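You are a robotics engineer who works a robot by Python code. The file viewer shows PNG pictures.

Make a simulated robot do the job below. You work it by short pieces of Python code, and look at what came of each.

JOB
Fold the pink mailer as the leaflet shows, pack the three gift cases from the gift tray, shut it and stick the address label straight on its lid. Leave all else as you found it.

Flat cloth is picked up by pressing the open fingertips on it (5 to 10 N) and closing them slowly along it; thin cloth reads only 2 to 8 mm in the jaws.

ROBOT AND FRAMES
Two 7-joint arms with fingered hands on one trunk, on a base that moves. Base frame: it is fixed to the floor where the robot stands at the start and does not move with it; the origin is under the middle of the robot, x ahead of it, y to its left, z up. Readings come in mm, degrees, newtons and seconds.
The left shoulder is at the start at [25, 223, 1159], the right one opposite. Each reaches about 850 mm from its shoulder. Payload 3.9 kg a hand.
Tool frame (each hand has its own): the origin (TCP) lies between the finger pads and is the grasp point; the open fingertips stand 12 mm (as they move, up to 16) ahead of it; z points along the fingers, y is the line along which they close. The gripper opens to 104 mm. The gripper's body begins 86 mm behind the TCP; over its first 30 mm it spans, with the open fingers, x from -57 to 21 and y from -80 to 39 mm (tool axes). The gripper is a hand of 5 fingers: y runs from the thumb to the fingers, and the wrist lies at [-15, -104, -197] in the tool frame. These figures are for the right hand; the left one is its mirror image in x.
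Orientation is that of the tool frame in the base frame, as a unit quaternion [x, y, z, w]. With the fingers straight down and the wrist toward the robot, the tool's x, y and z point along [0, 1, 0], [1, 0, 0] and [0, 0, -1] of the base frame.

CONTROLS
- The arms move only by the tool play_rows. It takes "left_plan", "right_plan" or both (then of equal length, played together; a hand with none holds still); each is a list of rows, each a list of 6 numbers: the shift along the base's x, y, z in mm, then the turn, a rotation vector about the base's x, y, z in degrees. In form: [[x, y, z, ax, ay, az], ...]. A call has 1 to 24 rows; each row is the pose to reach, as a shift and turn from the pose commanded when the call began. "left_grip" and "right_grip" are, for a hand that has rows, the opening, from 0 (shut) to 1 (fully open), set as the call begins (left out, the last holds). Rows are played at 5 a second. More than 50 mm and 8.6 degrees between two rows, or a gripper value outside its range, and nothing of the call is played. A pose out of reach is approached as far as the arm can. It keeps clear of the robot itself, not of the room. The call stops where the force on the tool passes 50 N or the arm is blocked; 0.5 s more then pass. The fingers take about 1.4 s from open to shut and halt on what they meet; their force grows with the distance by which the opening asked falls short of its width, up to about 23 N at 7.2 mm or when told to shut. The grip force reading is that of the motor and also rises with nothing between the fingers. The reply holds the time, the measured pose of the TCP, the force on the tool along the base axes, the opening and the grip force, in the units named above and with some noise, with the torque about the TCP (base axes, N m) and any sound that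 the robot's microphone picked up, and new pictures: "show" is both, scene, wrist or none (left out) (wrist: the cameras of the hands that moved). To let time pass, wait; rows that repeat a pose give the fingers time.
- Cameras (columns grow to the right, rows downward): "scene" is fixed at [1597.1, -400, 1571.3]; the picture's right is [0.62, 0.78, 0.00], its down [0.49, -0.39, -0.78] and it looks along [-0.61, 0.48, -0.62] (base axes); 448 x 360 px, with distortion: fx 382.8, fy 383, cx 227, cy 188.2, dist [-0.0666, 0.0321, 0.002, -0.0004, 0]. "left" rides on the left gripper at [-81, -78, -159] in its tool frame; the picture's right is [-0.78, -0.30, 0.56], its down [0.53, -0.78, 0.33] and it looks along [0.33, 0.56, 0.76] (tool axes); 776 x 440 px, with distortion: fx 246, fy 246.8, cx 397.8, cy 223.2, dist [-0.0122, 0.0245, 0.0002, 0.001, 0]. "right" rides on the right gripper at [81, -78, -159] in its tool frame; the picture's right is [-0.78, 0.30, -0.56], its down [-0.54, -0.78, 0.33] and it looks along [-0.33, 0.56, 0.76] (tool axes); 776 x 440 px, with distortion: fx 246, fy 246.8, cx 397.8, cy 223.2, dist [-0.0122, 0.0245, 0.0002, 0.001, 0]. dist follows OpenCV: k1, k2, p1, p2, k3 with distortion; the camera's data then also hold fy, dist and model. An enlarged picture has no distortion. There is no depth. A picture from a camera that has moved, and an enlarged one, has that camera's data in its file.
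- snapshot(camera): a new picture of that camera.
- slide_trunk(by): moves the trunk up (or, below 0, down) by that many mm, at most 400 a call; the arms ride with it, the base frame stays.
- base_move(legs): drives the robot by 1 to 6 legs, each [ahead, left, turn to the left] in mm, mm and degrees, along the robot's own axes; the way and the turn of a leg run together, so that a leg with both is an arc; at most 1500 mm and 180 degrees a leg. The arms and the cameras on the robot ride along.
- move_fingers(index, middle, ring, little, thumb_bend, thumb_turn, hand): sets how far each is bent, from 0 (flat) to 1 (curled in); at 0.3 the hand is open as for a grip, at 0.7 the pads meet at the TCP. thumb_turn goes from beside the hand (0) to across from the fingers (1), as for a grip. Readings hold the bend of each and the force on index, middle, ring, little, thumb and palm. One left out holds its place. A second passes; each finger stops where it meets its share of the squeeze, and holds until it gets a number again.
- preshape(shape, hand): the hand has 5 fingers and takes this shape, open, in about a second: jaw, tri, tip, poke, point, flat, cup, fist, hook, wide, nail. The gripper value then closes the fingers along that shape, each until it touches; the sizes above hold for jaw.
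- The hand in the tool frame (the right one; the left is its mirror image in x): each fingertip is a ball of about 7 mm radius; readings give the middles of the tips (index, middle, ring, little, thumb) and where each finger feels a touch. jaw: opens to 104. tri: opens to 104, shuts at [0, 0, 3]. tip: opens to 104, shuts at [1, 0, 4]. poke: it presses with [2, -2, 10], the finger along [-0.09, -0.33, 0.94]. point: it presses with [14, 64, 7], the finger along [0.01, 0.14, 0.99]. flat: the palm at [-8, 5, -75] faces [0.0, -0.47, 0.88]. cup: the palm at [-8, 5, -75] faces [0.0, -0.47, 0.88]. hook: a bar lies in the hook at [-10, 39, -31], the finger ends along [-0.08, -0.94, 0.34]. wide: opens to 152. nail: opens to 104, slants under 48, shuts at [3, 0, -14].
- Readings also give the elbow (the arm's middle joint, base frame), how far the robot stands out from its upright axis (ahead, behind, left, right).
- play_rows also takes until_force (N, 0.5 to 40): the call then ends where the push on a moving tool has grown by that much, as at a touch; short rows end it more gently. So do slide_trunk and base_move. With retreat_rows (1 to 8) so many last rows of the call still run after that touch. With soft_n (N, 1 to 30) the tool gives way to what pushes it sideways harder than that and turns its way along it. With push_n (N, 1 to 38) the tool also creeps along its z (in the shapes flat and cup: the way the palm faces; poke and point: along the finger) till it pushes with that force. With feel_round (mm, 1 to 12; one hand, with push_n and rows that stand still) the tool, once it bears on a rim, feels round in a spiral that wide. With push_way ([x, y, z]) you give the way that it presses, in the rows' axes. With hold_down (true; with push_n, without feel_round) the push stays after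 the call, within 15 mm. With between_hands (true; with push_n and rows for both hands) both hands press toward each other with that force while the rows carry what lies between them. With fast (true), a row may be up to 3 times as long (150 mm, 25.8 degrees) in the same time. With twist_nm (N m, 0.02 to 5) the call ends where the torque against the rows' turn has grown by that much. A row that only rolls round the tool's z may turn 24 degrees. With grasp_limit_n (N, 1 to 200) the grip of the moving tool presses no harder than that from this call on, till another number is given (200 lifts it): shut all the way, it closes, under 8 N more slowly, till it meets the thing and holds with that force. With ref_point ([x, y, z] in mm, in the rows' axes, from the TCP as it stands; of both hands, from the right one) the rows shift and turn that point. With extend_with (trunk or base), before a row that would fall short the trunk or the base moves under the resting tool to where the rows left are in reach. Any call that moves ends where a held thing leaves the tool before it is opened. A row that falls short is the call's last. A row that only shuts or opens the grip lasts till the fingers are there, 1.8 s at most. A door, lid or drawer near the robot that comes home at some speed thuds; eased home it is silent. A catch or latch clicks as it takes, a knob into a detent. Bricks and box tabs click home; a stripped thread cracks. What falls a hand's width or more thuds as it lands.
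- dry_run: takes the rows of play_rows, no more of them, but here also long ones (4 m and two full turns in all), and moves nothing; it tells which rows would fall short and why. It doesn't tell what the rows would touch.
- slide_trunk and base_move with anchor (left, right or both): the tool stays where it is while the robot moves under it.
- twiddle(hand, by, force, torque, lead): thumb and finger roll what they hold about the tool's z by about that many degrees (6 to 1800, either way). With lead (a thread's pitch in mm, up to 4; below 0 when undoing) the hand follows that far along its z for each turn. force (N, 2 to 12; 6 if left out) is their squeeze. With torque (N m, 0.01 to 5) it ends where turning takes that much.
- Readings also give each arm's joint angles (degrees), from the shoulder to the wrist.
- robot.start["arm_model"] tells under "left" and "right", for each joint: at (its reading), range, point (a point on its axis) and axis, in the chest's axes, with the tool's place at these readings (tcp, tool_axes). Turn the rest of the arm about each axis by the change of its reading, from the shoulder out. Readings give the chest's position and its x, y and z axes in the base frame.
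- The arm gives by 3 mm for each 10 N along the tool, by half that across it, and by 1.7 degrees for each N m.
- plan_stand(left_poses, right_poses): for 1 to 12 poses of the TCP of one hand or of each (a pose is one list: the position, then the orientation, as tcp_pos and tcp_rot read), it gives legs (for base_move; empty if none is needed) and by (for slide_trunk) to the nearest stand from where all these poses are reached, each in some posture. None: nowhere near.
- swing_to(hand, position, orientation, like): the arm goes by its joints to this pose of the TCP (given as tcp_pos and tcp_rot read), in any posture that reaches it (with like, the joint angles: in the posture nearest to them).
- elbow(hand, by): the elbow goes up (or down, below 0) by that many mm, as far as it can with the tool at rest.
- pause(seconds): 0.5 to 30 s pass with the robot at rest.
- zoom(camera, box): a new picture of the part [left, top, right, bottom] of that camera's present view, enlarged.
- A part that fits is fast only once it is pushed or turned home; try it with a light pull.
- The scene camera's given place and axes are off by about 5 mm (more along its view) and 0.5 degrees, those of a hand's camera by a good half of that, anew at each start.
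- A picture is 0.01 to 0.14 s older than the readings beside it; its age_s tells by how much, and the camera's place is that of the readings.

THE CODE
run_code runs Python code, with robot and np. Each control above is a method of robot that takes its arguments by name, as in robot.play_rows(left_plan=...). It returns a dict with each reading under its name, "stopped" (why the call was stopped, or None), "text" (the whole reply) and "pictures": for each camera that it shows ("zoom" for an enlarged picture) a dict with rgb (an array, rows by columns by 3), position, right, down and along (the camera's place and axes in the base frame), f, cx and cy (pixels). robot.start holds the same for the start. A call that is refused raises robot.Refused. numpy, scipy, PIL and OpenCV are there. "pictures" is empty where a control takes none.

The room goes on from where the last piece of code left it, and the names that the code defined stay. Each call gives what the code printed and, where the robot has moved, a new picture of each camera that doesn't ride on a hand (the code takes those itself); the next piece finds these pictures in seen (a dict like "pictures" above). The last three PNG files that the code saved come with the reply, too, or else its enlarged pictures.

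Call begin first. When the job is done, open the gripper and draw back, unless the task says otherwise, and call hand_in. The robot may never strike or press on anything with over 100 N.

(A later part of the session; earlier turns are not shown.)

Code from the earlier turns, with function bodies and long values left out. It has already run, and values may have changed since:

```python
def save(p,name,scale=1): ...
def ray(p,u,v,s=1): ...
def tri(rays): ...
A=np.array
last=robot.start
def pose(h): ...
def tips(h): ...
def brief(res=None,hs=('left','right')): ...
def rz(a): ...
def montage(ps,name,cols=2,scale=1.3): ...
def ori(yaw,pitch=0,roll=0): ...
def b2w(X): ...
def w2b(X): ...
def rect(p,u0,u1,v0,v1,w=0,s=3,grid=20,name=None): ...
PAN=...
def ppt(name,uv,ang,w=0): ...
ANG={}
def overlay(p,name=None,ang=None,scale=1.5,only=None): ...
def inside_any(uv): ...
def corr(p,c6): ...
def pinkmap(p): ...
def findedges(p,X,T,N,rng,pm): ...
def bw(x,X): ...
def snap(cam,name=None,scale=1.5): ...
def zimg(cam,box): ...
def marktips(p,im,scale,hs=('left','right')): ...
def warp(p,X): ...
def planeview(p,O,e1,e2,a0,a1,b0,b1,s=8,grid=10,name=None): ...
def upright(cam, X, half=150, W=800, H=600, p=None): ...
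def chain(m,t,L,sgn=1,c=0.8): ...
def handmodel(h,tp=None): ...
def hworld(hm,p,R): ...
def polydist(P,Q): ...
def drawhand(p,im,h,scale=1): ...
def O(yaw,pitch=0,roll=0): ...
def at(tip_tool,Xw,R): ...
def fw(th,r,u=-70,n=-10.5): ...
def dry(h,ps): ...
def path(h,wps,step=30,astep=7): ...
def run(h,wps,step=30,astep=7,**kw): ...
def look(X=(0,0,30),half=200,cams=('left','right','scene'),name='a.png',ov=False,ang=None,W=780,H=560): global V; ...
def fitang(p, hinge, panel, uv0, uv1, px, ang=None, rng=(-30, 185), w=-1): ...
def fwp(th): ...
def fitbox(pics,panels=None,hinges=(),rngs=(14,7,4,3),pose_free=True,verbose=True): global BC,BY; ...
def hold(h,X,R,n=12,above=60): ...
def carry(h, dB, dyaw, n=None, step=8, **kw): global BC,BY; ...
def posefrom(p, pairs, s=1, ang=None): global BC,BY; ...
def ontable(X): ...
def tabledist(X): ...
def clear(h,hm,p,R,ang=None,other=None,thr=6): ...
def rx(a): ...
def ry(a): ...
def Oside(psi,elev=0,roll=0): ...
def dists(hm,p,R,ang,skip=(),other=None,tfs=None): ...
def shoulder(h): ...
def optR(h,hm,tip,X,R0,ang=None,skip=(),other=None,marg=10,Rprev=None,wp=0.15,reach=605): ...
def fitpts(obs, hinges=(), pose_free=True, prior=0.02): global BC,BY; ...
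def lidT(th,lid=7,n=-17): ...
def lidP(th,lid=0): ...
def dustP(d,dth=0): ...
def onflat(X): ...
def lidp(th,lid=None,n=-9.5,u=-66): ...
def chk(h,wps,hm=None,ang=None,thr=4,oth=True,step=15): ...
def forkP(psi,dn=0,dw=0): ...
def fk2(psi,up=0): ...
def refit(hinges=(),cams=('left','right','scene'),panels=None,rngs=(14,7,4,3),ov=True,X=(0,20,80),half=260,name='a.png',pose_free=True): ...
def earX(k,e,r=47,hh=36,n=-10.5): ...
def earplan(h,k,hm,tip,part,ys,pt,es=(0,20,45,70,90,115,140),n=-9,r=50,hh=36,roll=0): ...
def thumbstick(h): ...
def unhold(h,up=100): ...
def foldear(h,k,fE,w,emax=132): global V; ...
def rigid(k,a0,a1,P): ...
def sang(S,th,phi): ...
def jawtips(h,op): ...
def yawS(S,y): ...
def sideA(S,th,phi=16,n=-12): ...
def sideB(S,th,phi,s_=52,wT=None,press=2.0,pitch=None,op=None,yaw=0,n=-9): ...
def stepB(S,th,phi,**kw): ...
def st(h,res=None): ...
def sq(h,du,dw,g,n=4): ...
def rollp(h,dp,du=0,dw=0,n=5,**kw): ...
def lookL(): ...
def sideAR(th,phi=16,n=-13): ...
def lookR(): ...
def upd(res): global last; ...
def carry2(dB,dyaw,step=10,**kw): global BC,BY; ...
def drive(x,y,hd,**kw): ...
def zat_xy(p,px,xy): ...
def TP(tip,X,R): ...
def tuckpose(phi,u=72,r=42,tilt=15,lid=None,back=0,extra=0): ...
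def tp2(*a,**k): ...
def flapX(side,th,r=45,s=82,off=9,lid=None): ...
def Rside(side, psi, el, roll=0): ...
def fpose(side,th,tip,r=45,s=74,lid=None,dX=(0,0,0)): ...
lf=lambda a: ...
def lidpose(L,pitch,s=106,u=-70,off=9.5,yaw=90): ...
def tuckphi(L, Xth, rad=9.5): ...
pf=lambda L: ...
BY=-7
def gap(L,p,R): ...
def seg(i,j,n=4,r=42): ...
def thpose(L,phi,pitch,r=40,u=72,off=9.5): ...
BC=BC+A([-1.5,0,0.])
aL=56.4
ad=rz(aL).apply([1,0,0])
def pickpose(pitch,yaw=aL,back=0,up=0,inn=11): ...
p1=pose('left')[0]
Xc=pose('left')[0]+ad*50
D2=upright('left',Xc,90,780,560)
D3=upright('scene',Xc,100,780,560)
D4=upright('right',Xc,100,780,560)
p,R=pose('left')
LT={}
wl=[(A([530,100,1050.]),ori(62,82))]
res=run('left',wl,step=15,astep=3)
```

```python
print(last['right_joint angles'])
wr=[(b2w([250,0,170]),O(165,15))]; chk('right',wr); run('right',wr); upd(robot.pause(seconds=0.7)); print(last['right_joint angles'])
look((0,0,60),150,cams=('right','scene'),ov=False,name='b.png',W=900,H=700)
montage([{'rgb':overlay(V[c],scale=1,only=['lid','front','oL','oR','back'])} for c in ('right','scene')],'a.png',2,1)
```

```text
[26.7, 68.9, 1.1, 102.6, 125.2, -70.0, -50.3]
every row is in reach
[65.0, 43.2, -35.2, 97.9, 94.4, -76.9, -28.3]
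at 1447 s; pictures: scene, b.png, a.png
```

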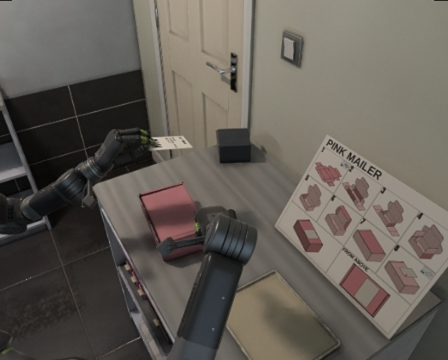

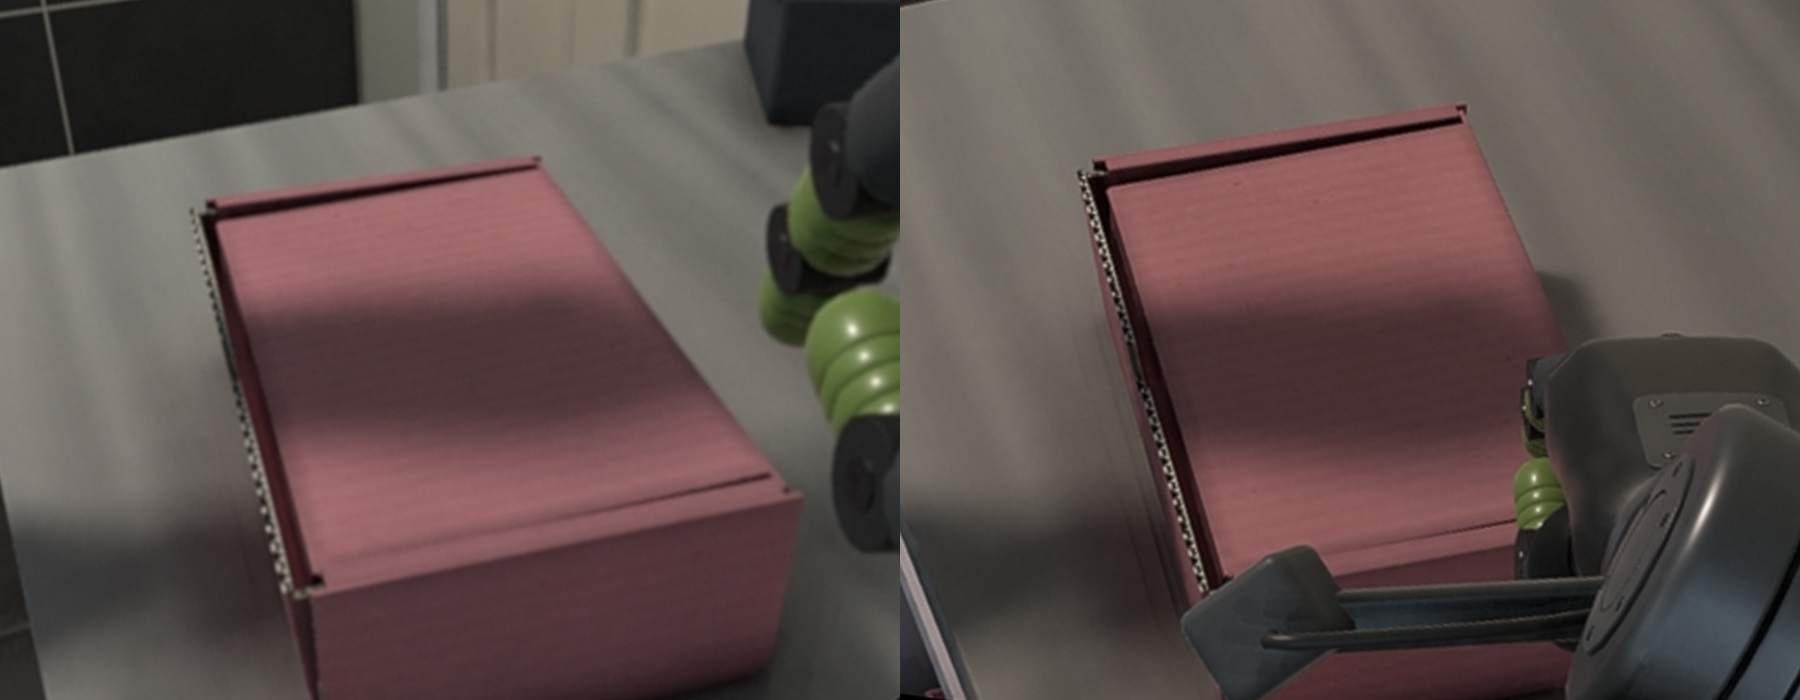

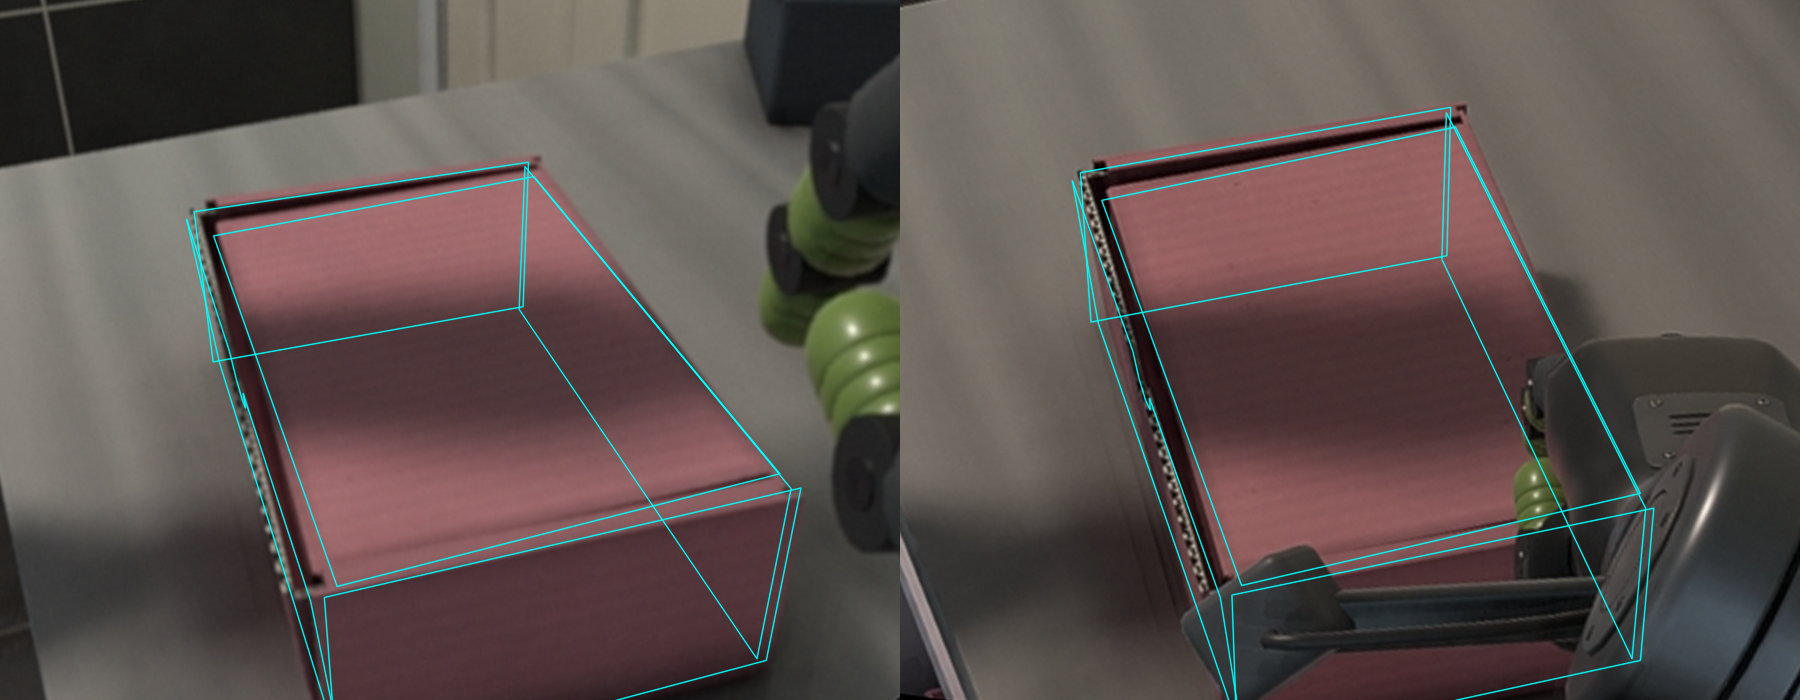

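```python
print(BC, BY, ANG)
print(pose('left')[0], pose('right')[0])
```

```text
[887.2 -32.1 793.6] -11.451310462165207 {'front': 85.21639680669796, 'back': 89.72743248393853, 'dL': 90, 'lid': 92.3, 'eBL': 86, 'eFL': 88, 'eBR': 92, 'eFR': 87, 'dR': 90, 'oL': 90, 'bL': 90.0, 'iL': 90.0, 'oR': 90, 'bR': 90.0, 'iR': 90.0, 'tuck': 86}
[ 825.5  -42.3 1051.4] [1129.9  -82.5  965.1]
at 1447 s; pictures: none, as the robot has not moved
```

```python
r=look((0,0,50),170,('right','scene'),name='a.png',ov=False,W=900,H=700)
```

```text
at 1447 s; pictures: a.png
```

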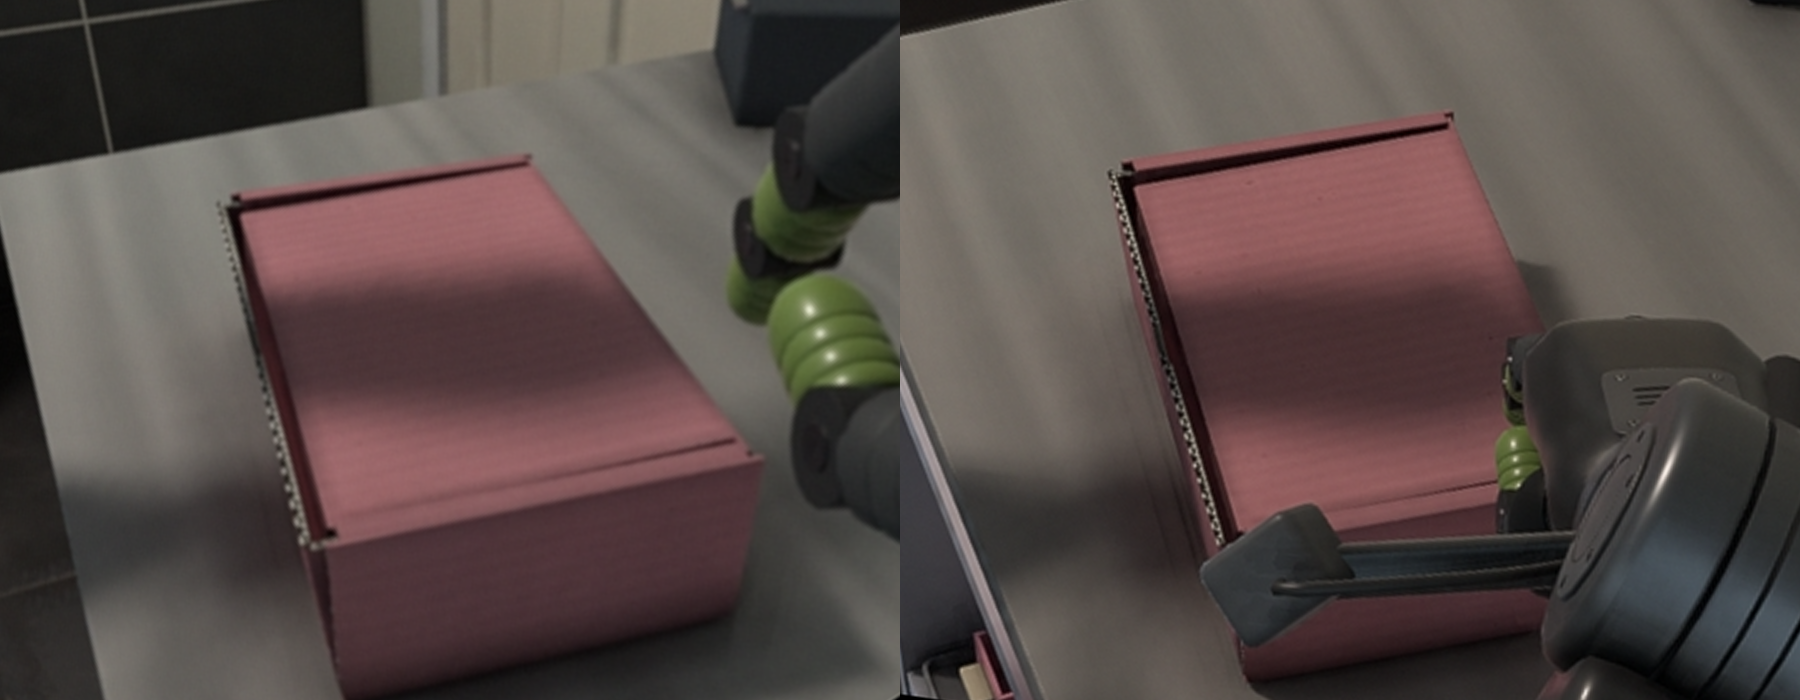

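```python
for k in PAN: print(k, np.round(A(PAN[k][3]),1).tolist(), '->', np.round(ppt(k,PAN[k][3],ANG),1).tolist())
pr,ps=V['right'],V['scene']
fitpts([(pr,(221,204),'front',(-105,-134.7)),(pr,(305,546),'front',(105,-134.7)),(pr,(241,214),'lid',(-97.3,265.3)),(pr,(531,157),'back',(-104,135.5)),(pr,(750,455),'back',(104,135.5)),
 (ps,(213,174),'front',(-105,-134.7)),(ps,(236,187),'lid',(-97.3,265.3)),(ps,(552,116),'back',(-104,135.5))],hinges=('front',))
montage([{'rgb':overlay(pr,scale=1,only=('lid','front','back','oL','oR','bL','bR'))},{'rgb':overlay(ps,scale=1,only=('lid','front','back','oL','oR','bL','bR'))}],'a.png',2,1)
```

```text
base [[-107.5, -66.6], [107.5, -66.6], [107.5, 66.6], [-107.5, 66.6]] -> [[-107.5, -66.6, 0.0], [107.5, -66.6, 0.0], [107.5, 66.6, 0.0], [-107.5, 66.6, 0.0]]
front [[-105.0, -66.6], [-105.0, -134.7], [-12.0, -134.7], [-8.0, -126.0], [0.0, -123.0], [8.0, -126.0], [12.0, -134.7], [105.0, -134.7], [105.0, -66.6]] -> [[-105.0, -65.6, -0.9], [-105.0, -71.3, 66.9], [-12.0, -71.3, 66.9], [-8.0, -70.6, 58.3], [0.0, -70.3, 55.3], [8.0, -70.6, 58.3], [12.0, -71.3, 66.9], [105.0, -71.3, 66.9], [105.0, -65.6, -0.9]]
back [[-105.0, 66.6], [-105.0, 135.5], [105.0, 135.5], [105.0, 66.6]] -> [[-105.0, 65.6, -1.0], [-105.0, 65.9, 67.9], [105.0, 65.9, 67.9], [105.0, 65.6, -1.0]]
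lid [[-97.3, 135.5], [-97.3, 265.3], [97.3, 265.3], [97.3, 135.5]] -> [[-97.3, 67.0, 66.9], [-97.3, -62.8, 62.3], [97.3, -62.8, 62.3], [97.3, 67.0, 66.9]]
tuck [[92.5, 265.3], [92.5, 308.0], [91.0, 315.5], [86.6, 322.1], [80.0, 326.5], [72.5, 328.0], [-72.5, 328.0], [-80.0, 326.5], [-86.6, 322.1], [-91.0, 315.5], [-92.5, 308.0], [-92.5, 265.3]] -> [[92.5, -61.8, 63.3], [92.5, -63.3, 20.6], [91.0, -63.5, 13.1], [86.6, -63.7, 6.5], [80.0, -63.9, 2.1], [72.5, -63.9, 0.6], [-72.5, -63.9, 0.6], [-80.0, -63.9, 2.1], [-86.6, -63.7, 6.5], [-91.0, -63.5, 13.1], [-92.5, -63.3, 20.6], [-92.5, -61.8, 63.3]]
eFR [[104.5, -69.5], [162.5, -69.5], [166.7, -73.5], [166.7, -117.5], [142.0, -131.0], [104.5, -133.3]] -> [[103.5, -66.8, 1.9], [106.5, -9.1, 6.7], [106.8, -5.2, 11.1], [106.8, -8.9, 54.9], [105.5, -34.6, 66.3], [103.5, -72.1, 65.5]]
eBR [[104.5, 69.5], [162.5, 69.5], [166.7, 73.5], [166.7, 117.5], [142.0, 131.0], [104.5, 133.3]] -> [[103.5, 66.6, 1.9], [101.5, 8.7, 2.2], [101.3, 4.5, 6.2], [101.3, 4.7, 50.2], [102.2, 29.5, 63.6], [103.5, 67.0, 65.7]]
dR [[97.0, 138.0], [107.0, 140.0], [117.0, 145.0], [127.0, 153.0], [137.0, 164.0], [147.0, 178.0], [156.8, 193.0], [156.8, 237.0], [97.0, 258.5]] -> [[95.5, 64.4, 67.3], [95.5, 62.8, 57.2], [95.5, 58.2, 47.1], [95.5, 50.5, 36.8], [95.5, 39.9, 26.4], [95.5, 26.2, 15.9], [95.5, 11.6, 5.6], [95.5, -32.4, 4.0], [95.5, -56.0, 63.0]]
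oR [[107.5, -68.0], [177.3, -68.0], [177.3, 68.0], [107.5, 68.0]] -> [[106.5, -68.0, -1.0], [106.5, -68.0, 68.8], [106.5, 68.0, 68.8], [106.5, 68.0, -1.0]]
bR [[177.3, -63.7], [183.6, -63.5], [183.6, 63.5], [177.3, 63.7]] -> [[107.5, -63.7, 67.8], [101.2, -63.5, 67.8], [101.2, 63.5, 67.8], [107.5, 63.7, 67.8]]
iR [[183.6, -63.5], [250.5, -60.8], [250.5, -47.5], [253.7, -45.5], [253.7, -24.0], [250.5, -22.0], [250.5, 22.0], [253.7, 24.0], [253.7, 45.5], [250.5, 47.5], [250.5, 60.8], [183.6, 63.5]] -> [[102.2, -63.5, 68.8], [102.2, -60.8, 1.9], [102.2, -47.5, 1.9], [102.2, -45.5, -1.3], [102.2, -24.0, -1.3], [102.2, -22.0, 1.9], [102.2, 22.0, 1.9], [102.2, 24.0, -1.3], [102.2, 45.5, -1.3], [102.2, 47.5, 1.9], [102.2, 60.8, 1.9], [102.2, 63.5, 68.8]]
eFL [[-104.5, -69.5], [-162.5, -69.5], [-166.7, -73.5], [-166.7, -117.5], [-142.0, -131.0], [-104.5, -133.3]] -> [[-103.5, -66.8, 1.9], [-105.5, -9.0, 6.7], [-105.7, -5.2, 11.1], [-105.7, -8.9, 54.9], [-104.8, -34.6, 66.3], [-103.5, -72.1, 65.5]]
eBL [[-104.5, 69.5], [-162.5, 69.5], [-166.7, 73.5], [-166.7, 117.5], [-142.0, 131.0], [-104.5, 133.3]] -> [[-103.5, 66.5, 1.9], [-107.5, 8.7, 2.2], [-107.8, 4.5, 6.2], [-107.8, 4.7, 50.2], [-106.1, 29.4, 63.6], [-103.5, 66.8, 65.7]]
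dL [[-97.0, 138.0], [-107.0, 140.0], [-117.0, 145.0], [-127.0, 153.0], [-137.0, 164.0], [-147.0, 178.0], [-156.8, 193.0], [-156.8, 237.0], [-97.0, 258.5]] -> [[-95.5, 64.4, 67.3], [-95.5, 62.8, 57.2], [-95.5, 58.2, 47.1], [-95.5, 50.5, 36.8], [-95.5, 39.9, 26.4], [-95.5, 26.2, 15.9], [-95.5, 11.6, 5.6], [-95.5, -32.4, 4.0], [-95.5, -56.0, 63.0]]
oL [[-107.5, -68.0], [-177.3, -68.0], [-177.3, 68.0], [-107.5, 68.0]] -> [[-106.5, -68.0, -1.0], [-106.5, -68.0, 68.8], [-106.5, 68.0, 68.8], [-106.5, 68.0, -1.0]]
bL [[-177.3, -63.7], [-183.6, -63.5], [-183.6, 63.5], [-177.3, 63.7]] -> [[-107.5, -63.7, 67.8], [-101.2, -63.5, 67.8], [-101.2, 63.5, 67.8], [-107.5, 63.7, 67.8]]
iL [[-183.6, -63.5], [-250.5, -60.8], [-250.5, -47.5], [-253.7, -45.5], [-253.7, -24.0], [-250.5, -22.0], [-250.5, 22.0], [-253.7, 24.0], [-253.7, 45.5], [-250.5, 47.5], [-250.5, 60.8], [-183.6, 63.5]] -> [[-102.2, -63.5, 68.8], [-102.2, -60.8, 1.9], [-102.2, -47.5, 1.9], [-102.2, -45.5, -1.3], [-102.2, -24.0, -1.3], [-102.2, -22.0, 1.9], [-102.2, 22.0, 1.9], [-102.2, 24.0, -1.3], [-102.2, 45.5, -1.3], [-102.2, 47.5, 1.9], [-102.2, 60.8, 1.9], [-102.2, 63.5, 68.8]]
res [0.  1.1 3.5 2.8 1.8 1.7 1.3 1.7] [885.3 -30.3 793.6] -13.6 {'front': 83.9}
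at 1447 s; pictures: a.png
```

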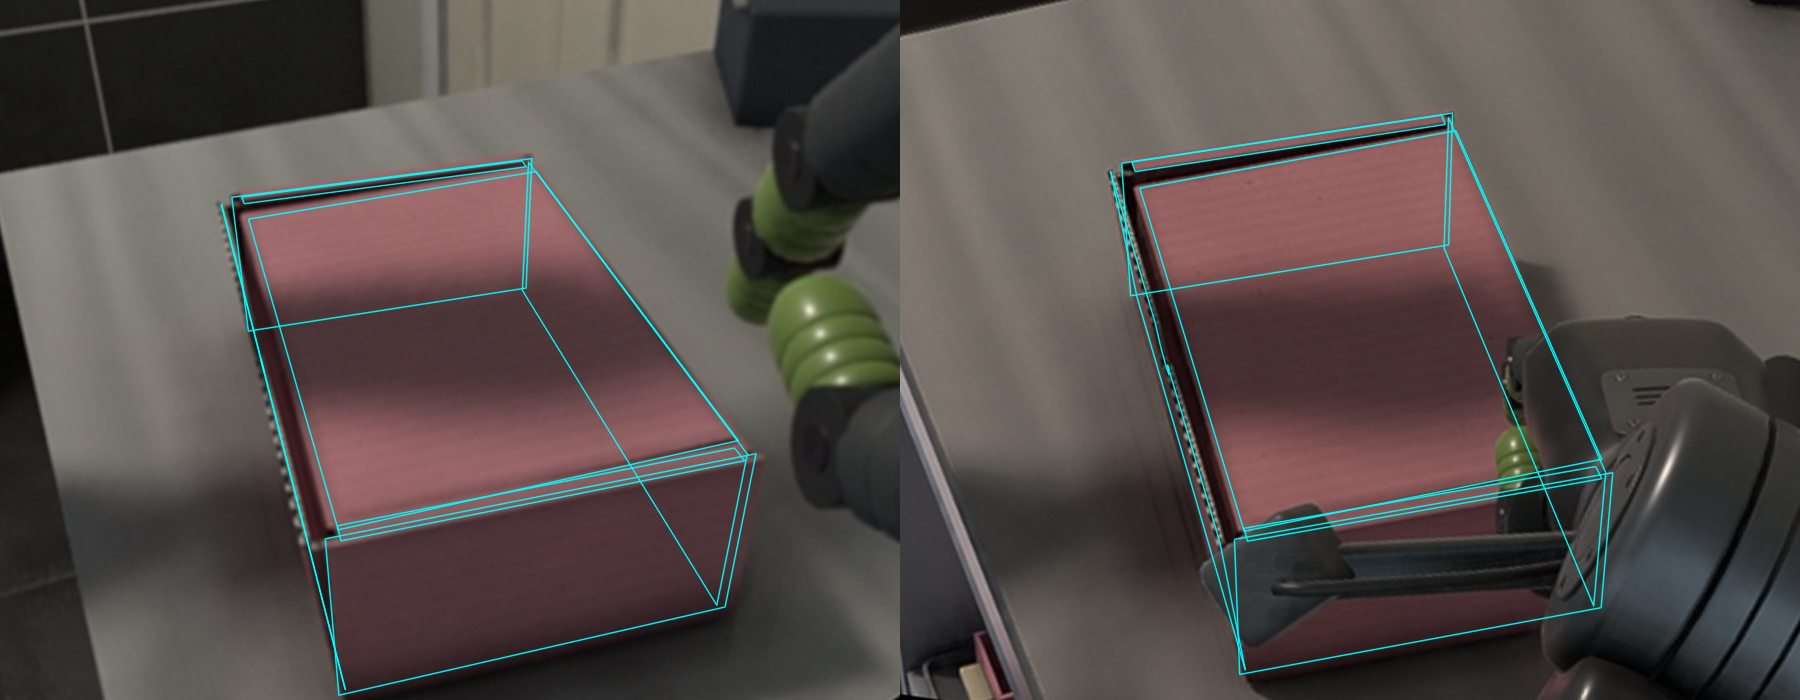

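```python
LAB={'NR':A([-36.5,6.6,-12.1]),'FR':A([-37.7,0.4,102.3]),'FL':A([39.1,-8.5,102.8])}
LAB['NL']=LAB['NR']+LAB['FL']-LAB['FR']
from scipy.spatial.transform import Rotation as Rot
def labframe(L):
    ey=(L['FR']+L['FL']-L['NR']-L['NL']); ey/=np.linalg.norm(ey)
    ex=(L['FR']+L['NR']-L['FL']-L['NL']); ex-=ey*(ex@ey); ex/=np.linalg.norm(ex)
    return Rot.from_matrix(np.c_[ex,ey,np.cross(ex,ey)]),(L['FR']+L['FL'])/2
def labpose(u,v,w,tilt,yaw=0,roll=0):
    RL,c=labframe(LAB)
    Rd=rz(BY)*rz(yaw)*rx(-tilt)*ry(roll)
    R=Rd*RL.inv()
    return b2w([u,v,w])-R.apply(c),R
p,R=labpose(26,57,92,14)
print(p,w2b(p),R.apply([0,0,1]),R.apply([0,1,0]))
p0,R0=pose('left'); print(p0,R0.apply([0,0,1]), np.degrees((R*R0.inv()).magnitude()))
print(chk('left',[(p,R),labpose(26,57,71,14)]))
print(tips('left'))
```

```text
[902.  -78.5 908.8] [ 27.6 -43.  115.2] [ 0.2  1.  -0.2] [0.2 0.2 1. ]
[ 825.5  -42.3 1051.4] [ 0.2  1.  -0.1] 7.625199395923725
every row is in reach
None
[[ 834.6  -40.7 1056.6]
 [ 817.   -34.9 1055.4]
 [ 787.5 -101.9 1056.3]
 [ 774.7 -101.8 1055.1]
 [ 826.   -39.8 1045.7]]
at 1447 s; pictures: scene
```

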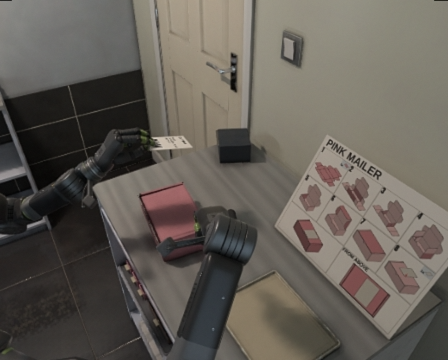

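```python
z=zimg('scene',[335,245,435,325]); save(z,'b.png',2)
p,R=labpose(26,57,92,14)
res=run('left',[(p+[0,0,40],R),(p,R)],step=25,astep=4)
brief(res)
look((26,0,85),120,('left','right','scene'),name='a.png',W=900,H=650)
```

```text
t=1449 stopped=None
 left p=[903.5, -78.7, 908.6] F=[0.7, 0.0, 0.1] open=0.1 ff=[5.4, 5.4, 0.0, 0.2, 10.9, 0.0]
 right p=[1130.1, -82.5, 965.0] F=[-0.3, -1.1, 0.6] open=95.9 ff=[0.0, 0.1, 0.0, 0.0, 0.1, 0.1]
at 1449 s; pictures: scene, b.png, a.png
```

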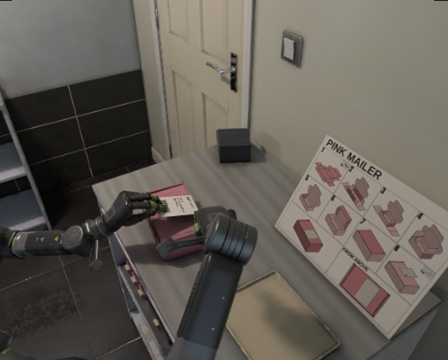

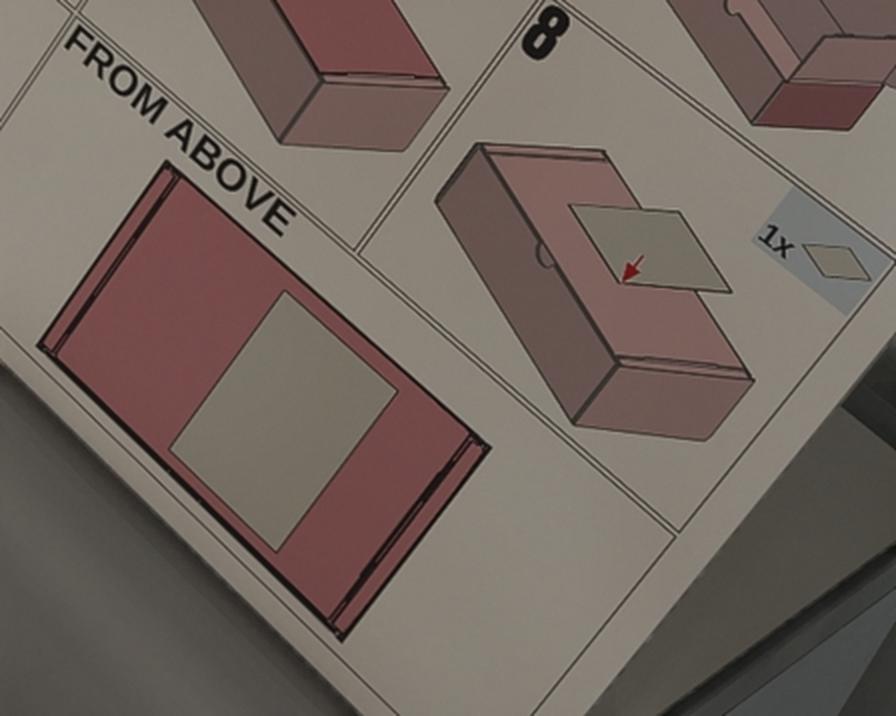

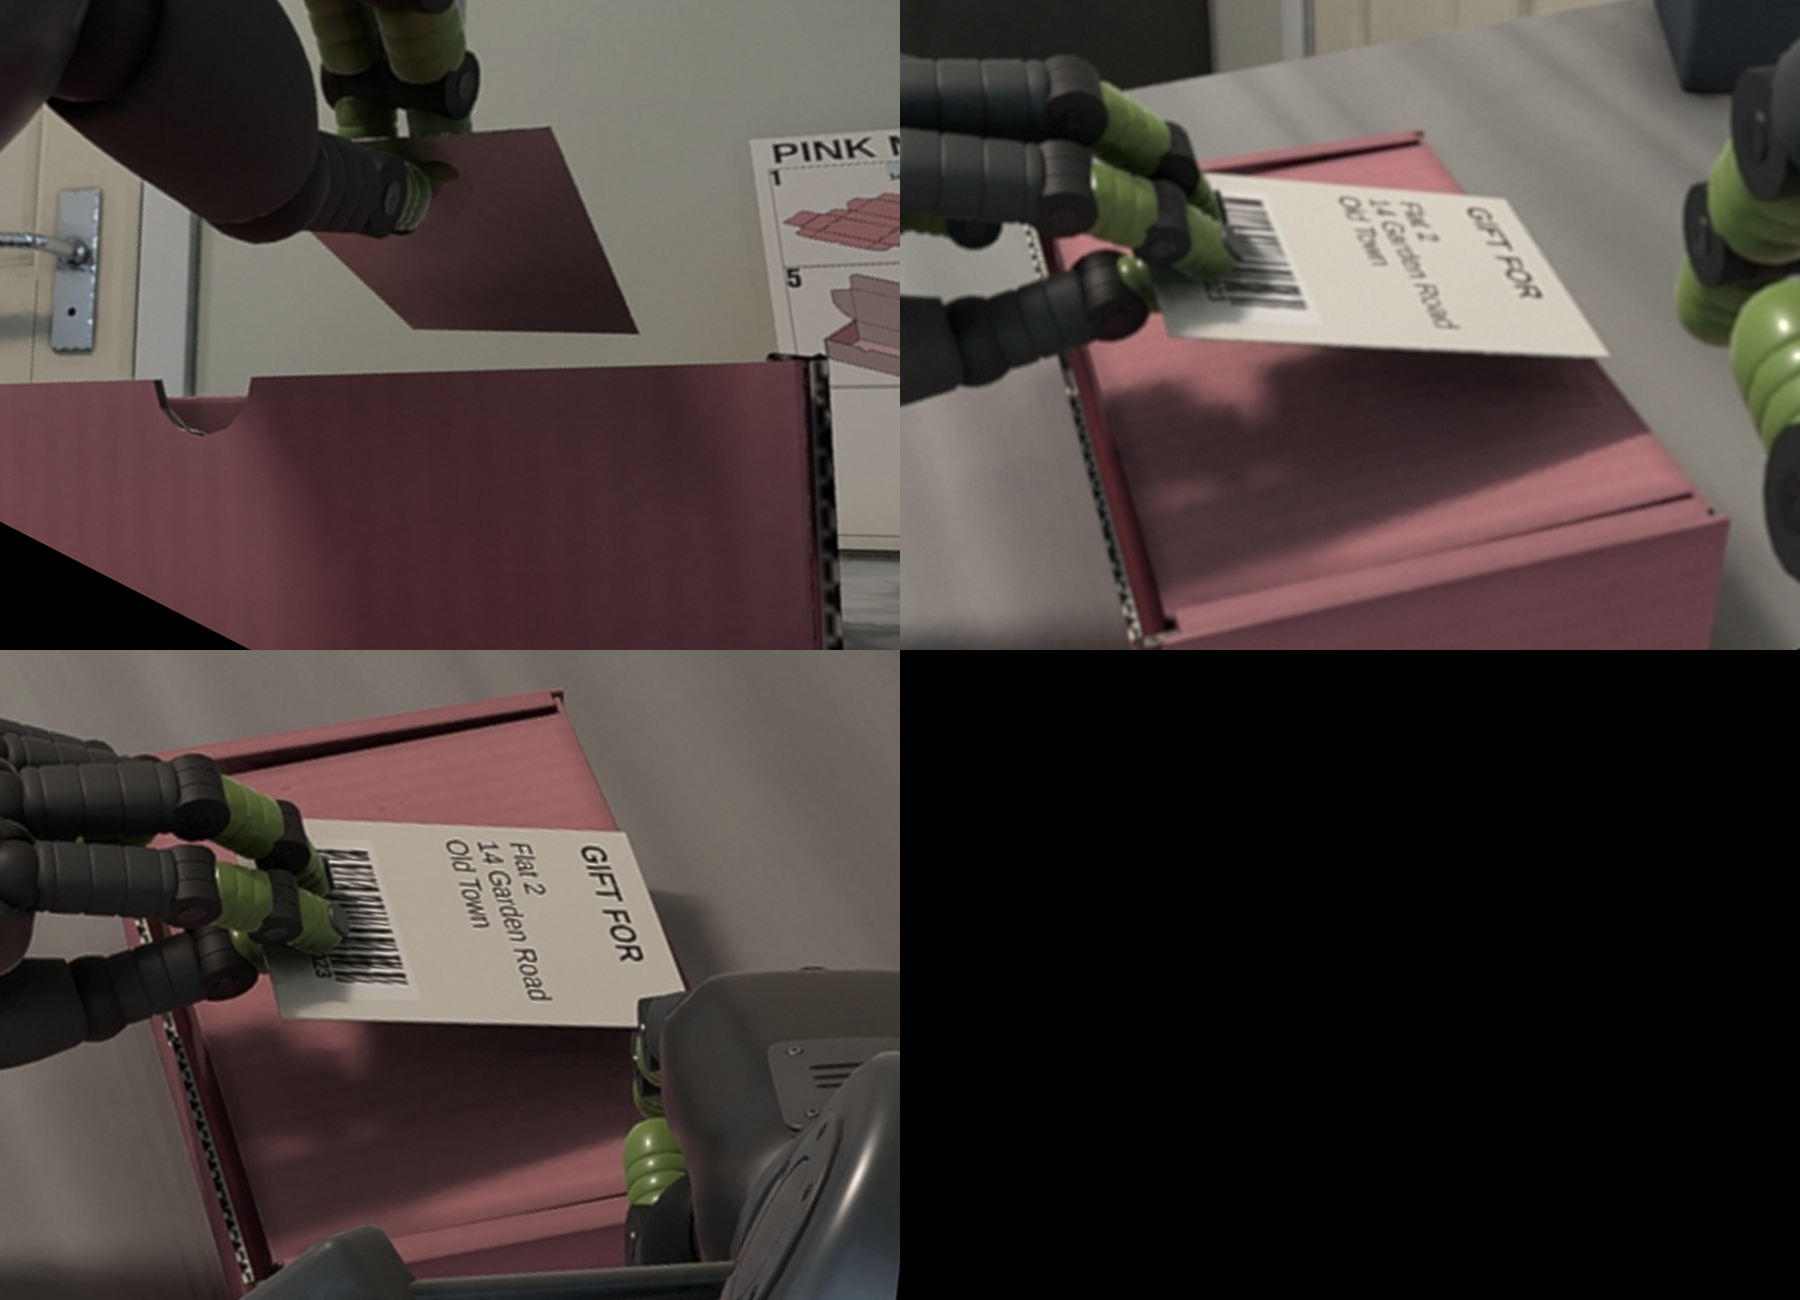

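```python
pl,pr,ps=V['left'],V['right'],V['scene']
def T(obs):
    r=tri([ray(p,*px) for p,px in obs]); return r
M={}
for k,obs in {'NR':[(pl,(551,127)),(pr,(267,336))],'FR':[(pl,(638,333)),(pr,(709,357))],'FL':[(pl,(414,328)),(pr,(606,200))]}.items():
    r=T(obs); print(k,r); M[k]=r[0] if isinstance(r,tuple) else r
p,R=pose('left')
for k in M: print(k,'box',w2b(M[k]),'tool',R.inv().apply(M[k]-p),'pred box',w2b(p+R.apply(LAB[k])))
print(np.linalg.norm(M['NR']-M['FR']),np.linalg.norm(M['FL']-M['FR']))
for k,obs in {'NR':[(pl,(551,127)),(ps,(280,368))],'FL':[(pl,(414,328)),(ps,(623,182))]}.items():
    r=T(obs); r=r[0] if isinstance(r,tuple) else r; print(k,w2b(r))
print('front wall top right', w2b((lambda r:r[0] if isinstance(r,tuple) else r)(T([(pl,(797,362)),(pr,(232,640))]))))
montage([{'rgb':overlay(q,scale=1,only=('lid','front','back','oL','oR'))} for q in (pl,pr)],'a.png',2,1)
```

```text
NR (array([937. , -99.1, 910.5]), [1.2, 1.2])
FR (array([963.4,   9. , 882.1]), [1.3, 1.3])
FL (array([889.8,  29.6, 887.2]), [1.1, 1.1])
NR box [ 66.4 -54.7 116.9] tool [-37.1   4.1 -12.1] pred box [ 66.1 -54.2 119.4]
FR box [66.7 56.6 88.5] tool [-38.3  -3.4 102.5] pred box [66.5 57.1 92.3]
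FL box [-9.7 59.3 93.6] tool [ 38.2  -6.9 104.3] pred box [-10.8  57.6  92.4]
114.86628892698052 76.55743409429971
NR [ 66.6 -54.1 116.7]
FL [-9.3 58.5 93.2]
front wall top right [108.5 -74.5  67.7]
at 1449 s; pictures: a.png
```

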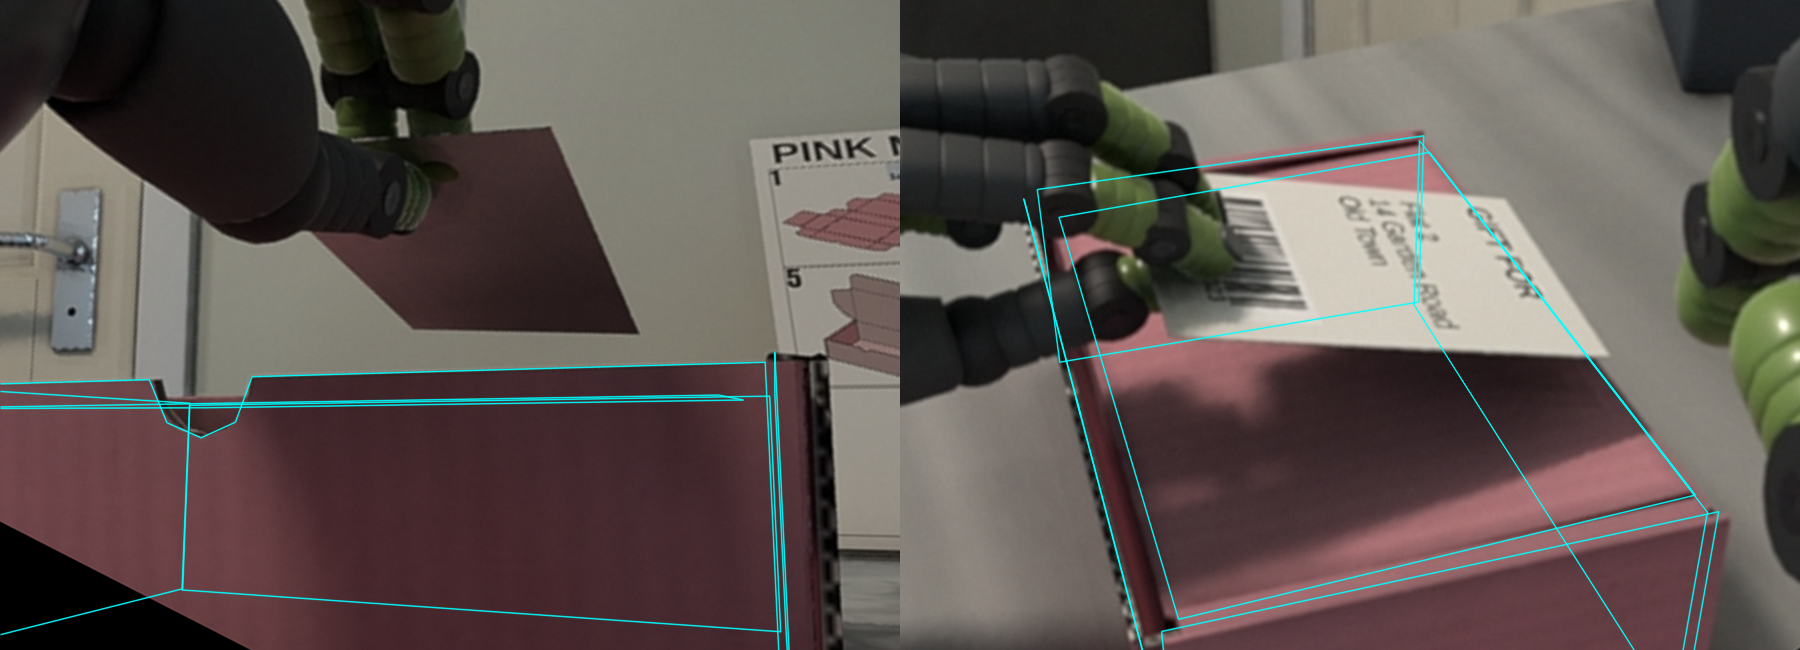

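```python
p,R=pose('left')
for k in M: LAB[k]=R.inv().apply(M[k]-p)
LAB['NL']=LAB['NR']+LAB['FL']-LAB['FR']
p,R=labpose(25,57,81,14)
chk('left',[(p,R),labpose(25,57,71,14)],thr=8)
res=run('left',[(p,R),(p,R)],step=10,astep=2); brief(res)
look((26,0,80),130,('left','right','scene'),name='a.png',W=900,H=650)
a=rect(V['right'],-130,130,-90,90,w=69.5,s=3.4); b=rect(V['scene'],-130,130,-90,90,w=69.5,s=3.4)
montage([{'rgb':a},{'rgb':b}],'b.png',2,1)
```

```text
1 / 2 [ 25.9 -43.8  94.4] thumbM/front:6 thumb/front:6
every row is in reach
t=1450 stopped=None
 left p=[899.5, -79.0, 896.9] F=[-0.1, 0.5, -0.8] open=0.1 ff=[5.5, 5.3, 0.0, 0.1, 10.9, 0.0]
 right p=[1130.2, -82.5, 965.0] F=[-0.1, 0.7, 1.0] open=95.9 ff=[0.0, 0.1, 0.0, 0.0, 0.0, 0.0]
at 1450 s; pictures: scene, a.png, b.png
```

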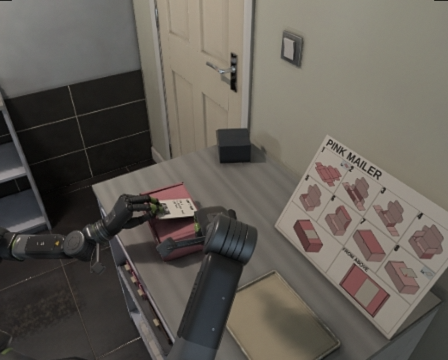

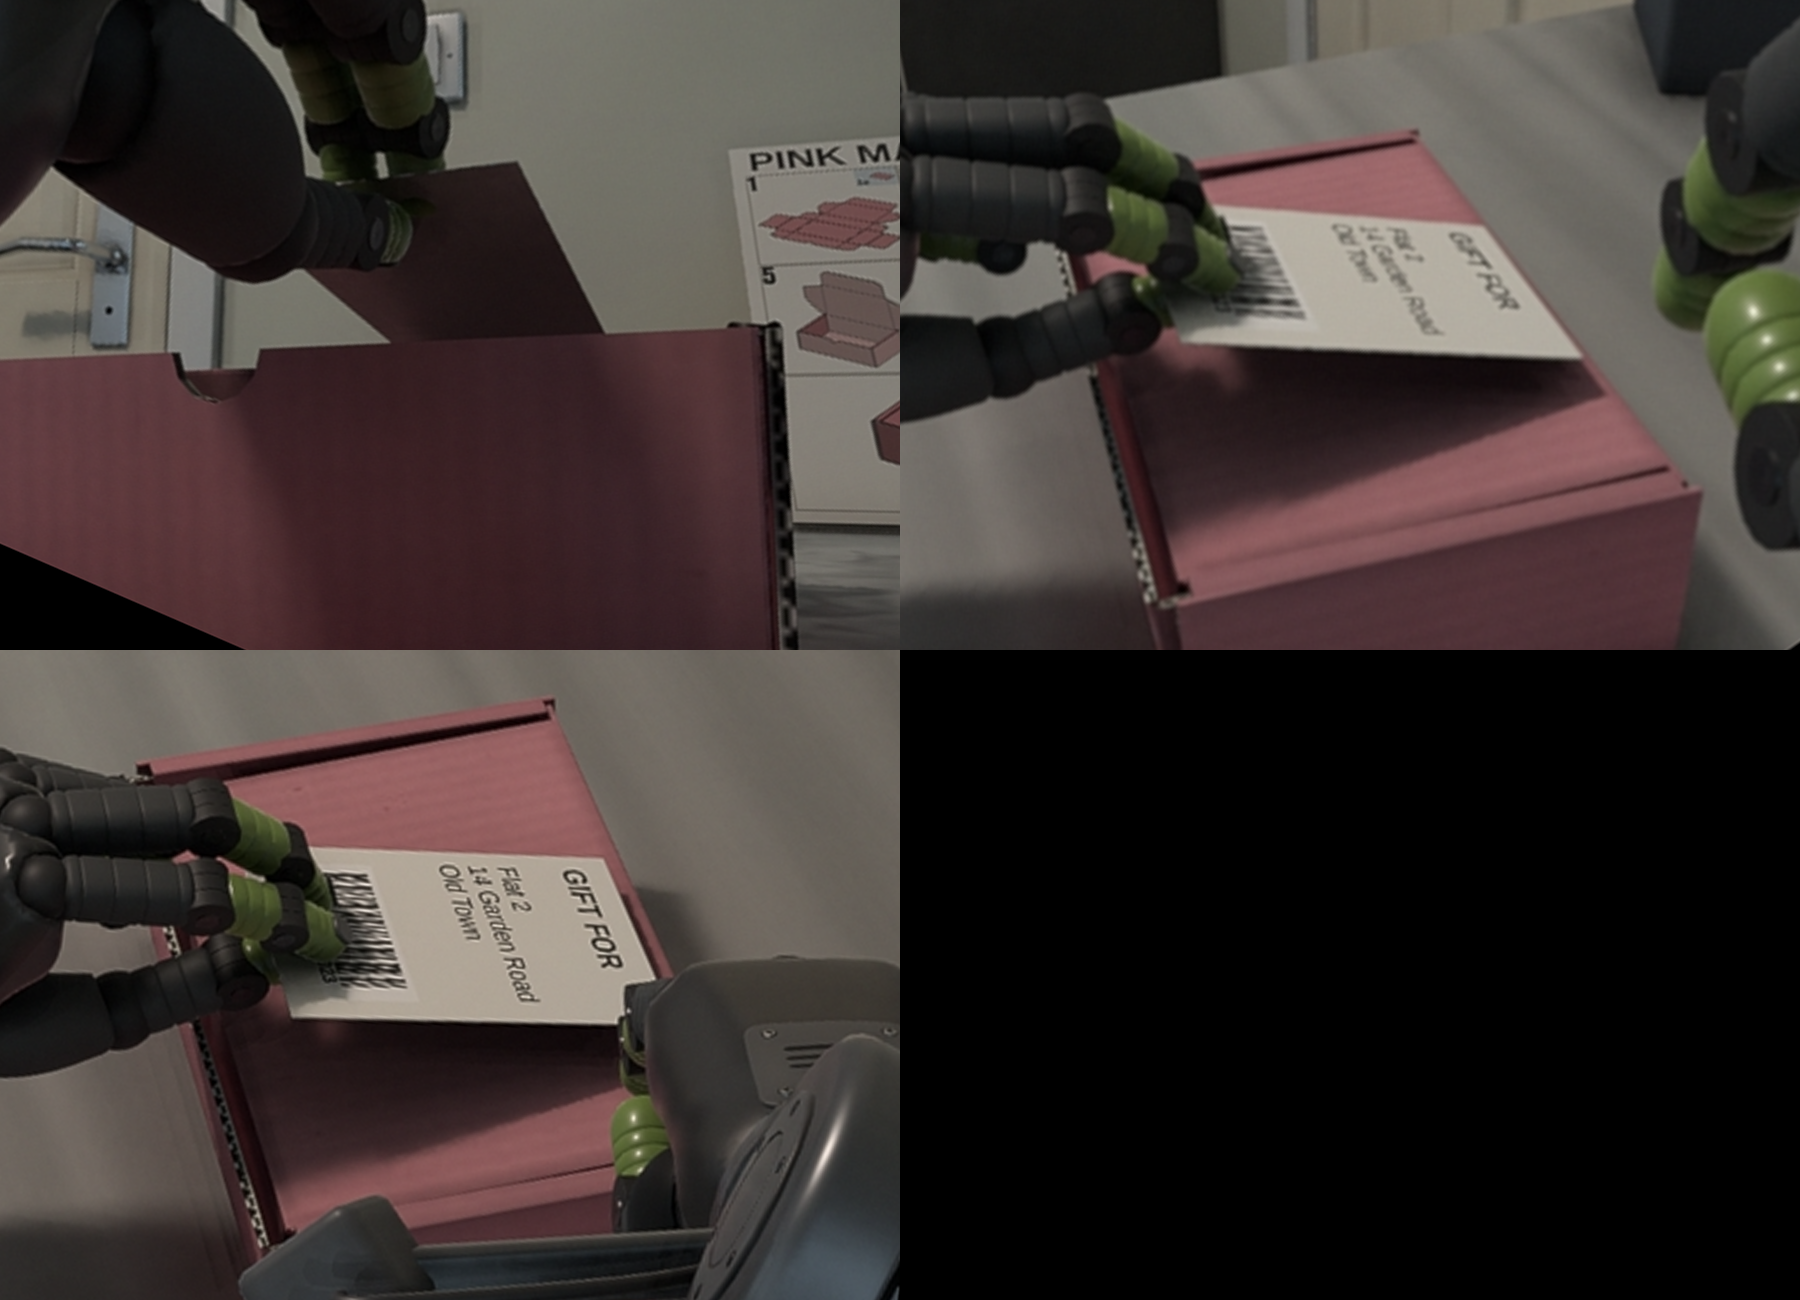

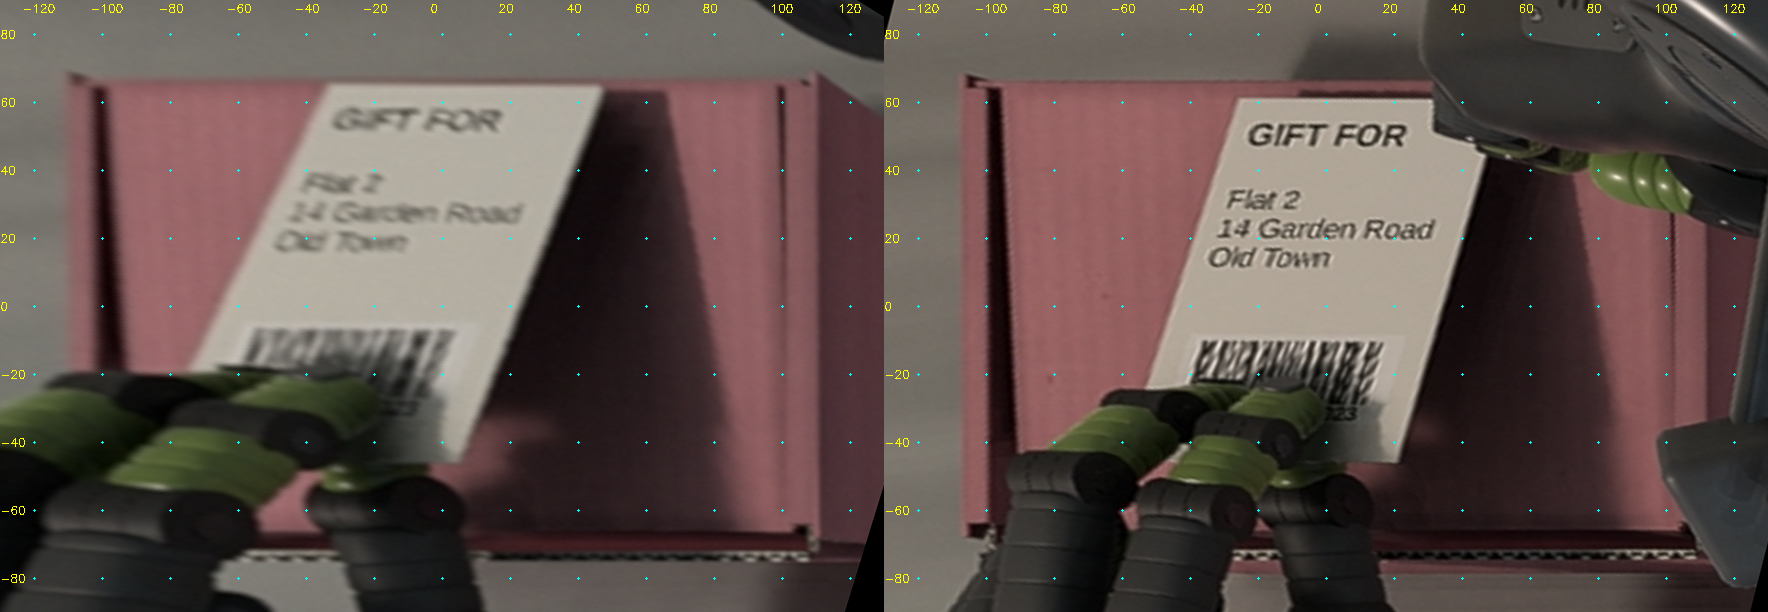

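```python
ti=A(last['right_fingertips'][0],float); print(ti)
Rr=O(172,18)
pr_=at(ti,b2w([25,47,105]),Rr)
wp=[(at(ti,b2w([120,45,140]),Rr),Rr),(pr_,Rr)]
chk('right',wp+[(at(ti,b2w([25,47,80]),Rr),Rr)],thr=12)
res=run('right',wp,step=30,astep=5); 
p,R=labpose(25,57,72.5,14)
res=run('left',[(p,R),(p,R)],step=3,astep=2,until_force=3); brief(res)
print(w2b(tips('right')[0]), w2b(tips('left')[4]))
look((26,0,75),120,('left','right','scene'),name='a.png',W=900,H=650)
a=rect(V['right'],-130,130,-90,90,w=69.5,s=3.4); b=rect(V['scene'],-130,130,-90,90,w=69.5,s=3.4)
montage([{'rgb':a},{'rgb':b}],'b.png',2,1)
```

```text
[14.3 62.7 -0.4]
   15 / 16 [85.9 52.9 60.2] index/lid:5
every row is in reach
t=1454 stopped=None
 left p=[901.0, -78.7, 892.1] F=[-0.4, -0.4, 0.3] open=0.1 ff=[5.9, 5.3, 0.1, 0.0, 11.3, 0.0]
 right p=[980.7, 3.0, 878.7] F=[0.4, -0.6, -0.1] open=95.9 ff=[0.1, 0.0, 0.0, 0.0, 0.0, 0.0]
[ 23.8  49.1 104.5] [ 26.3 -41.   92.7]
at 1454 s; pictures: scene, a.png, b.png
```

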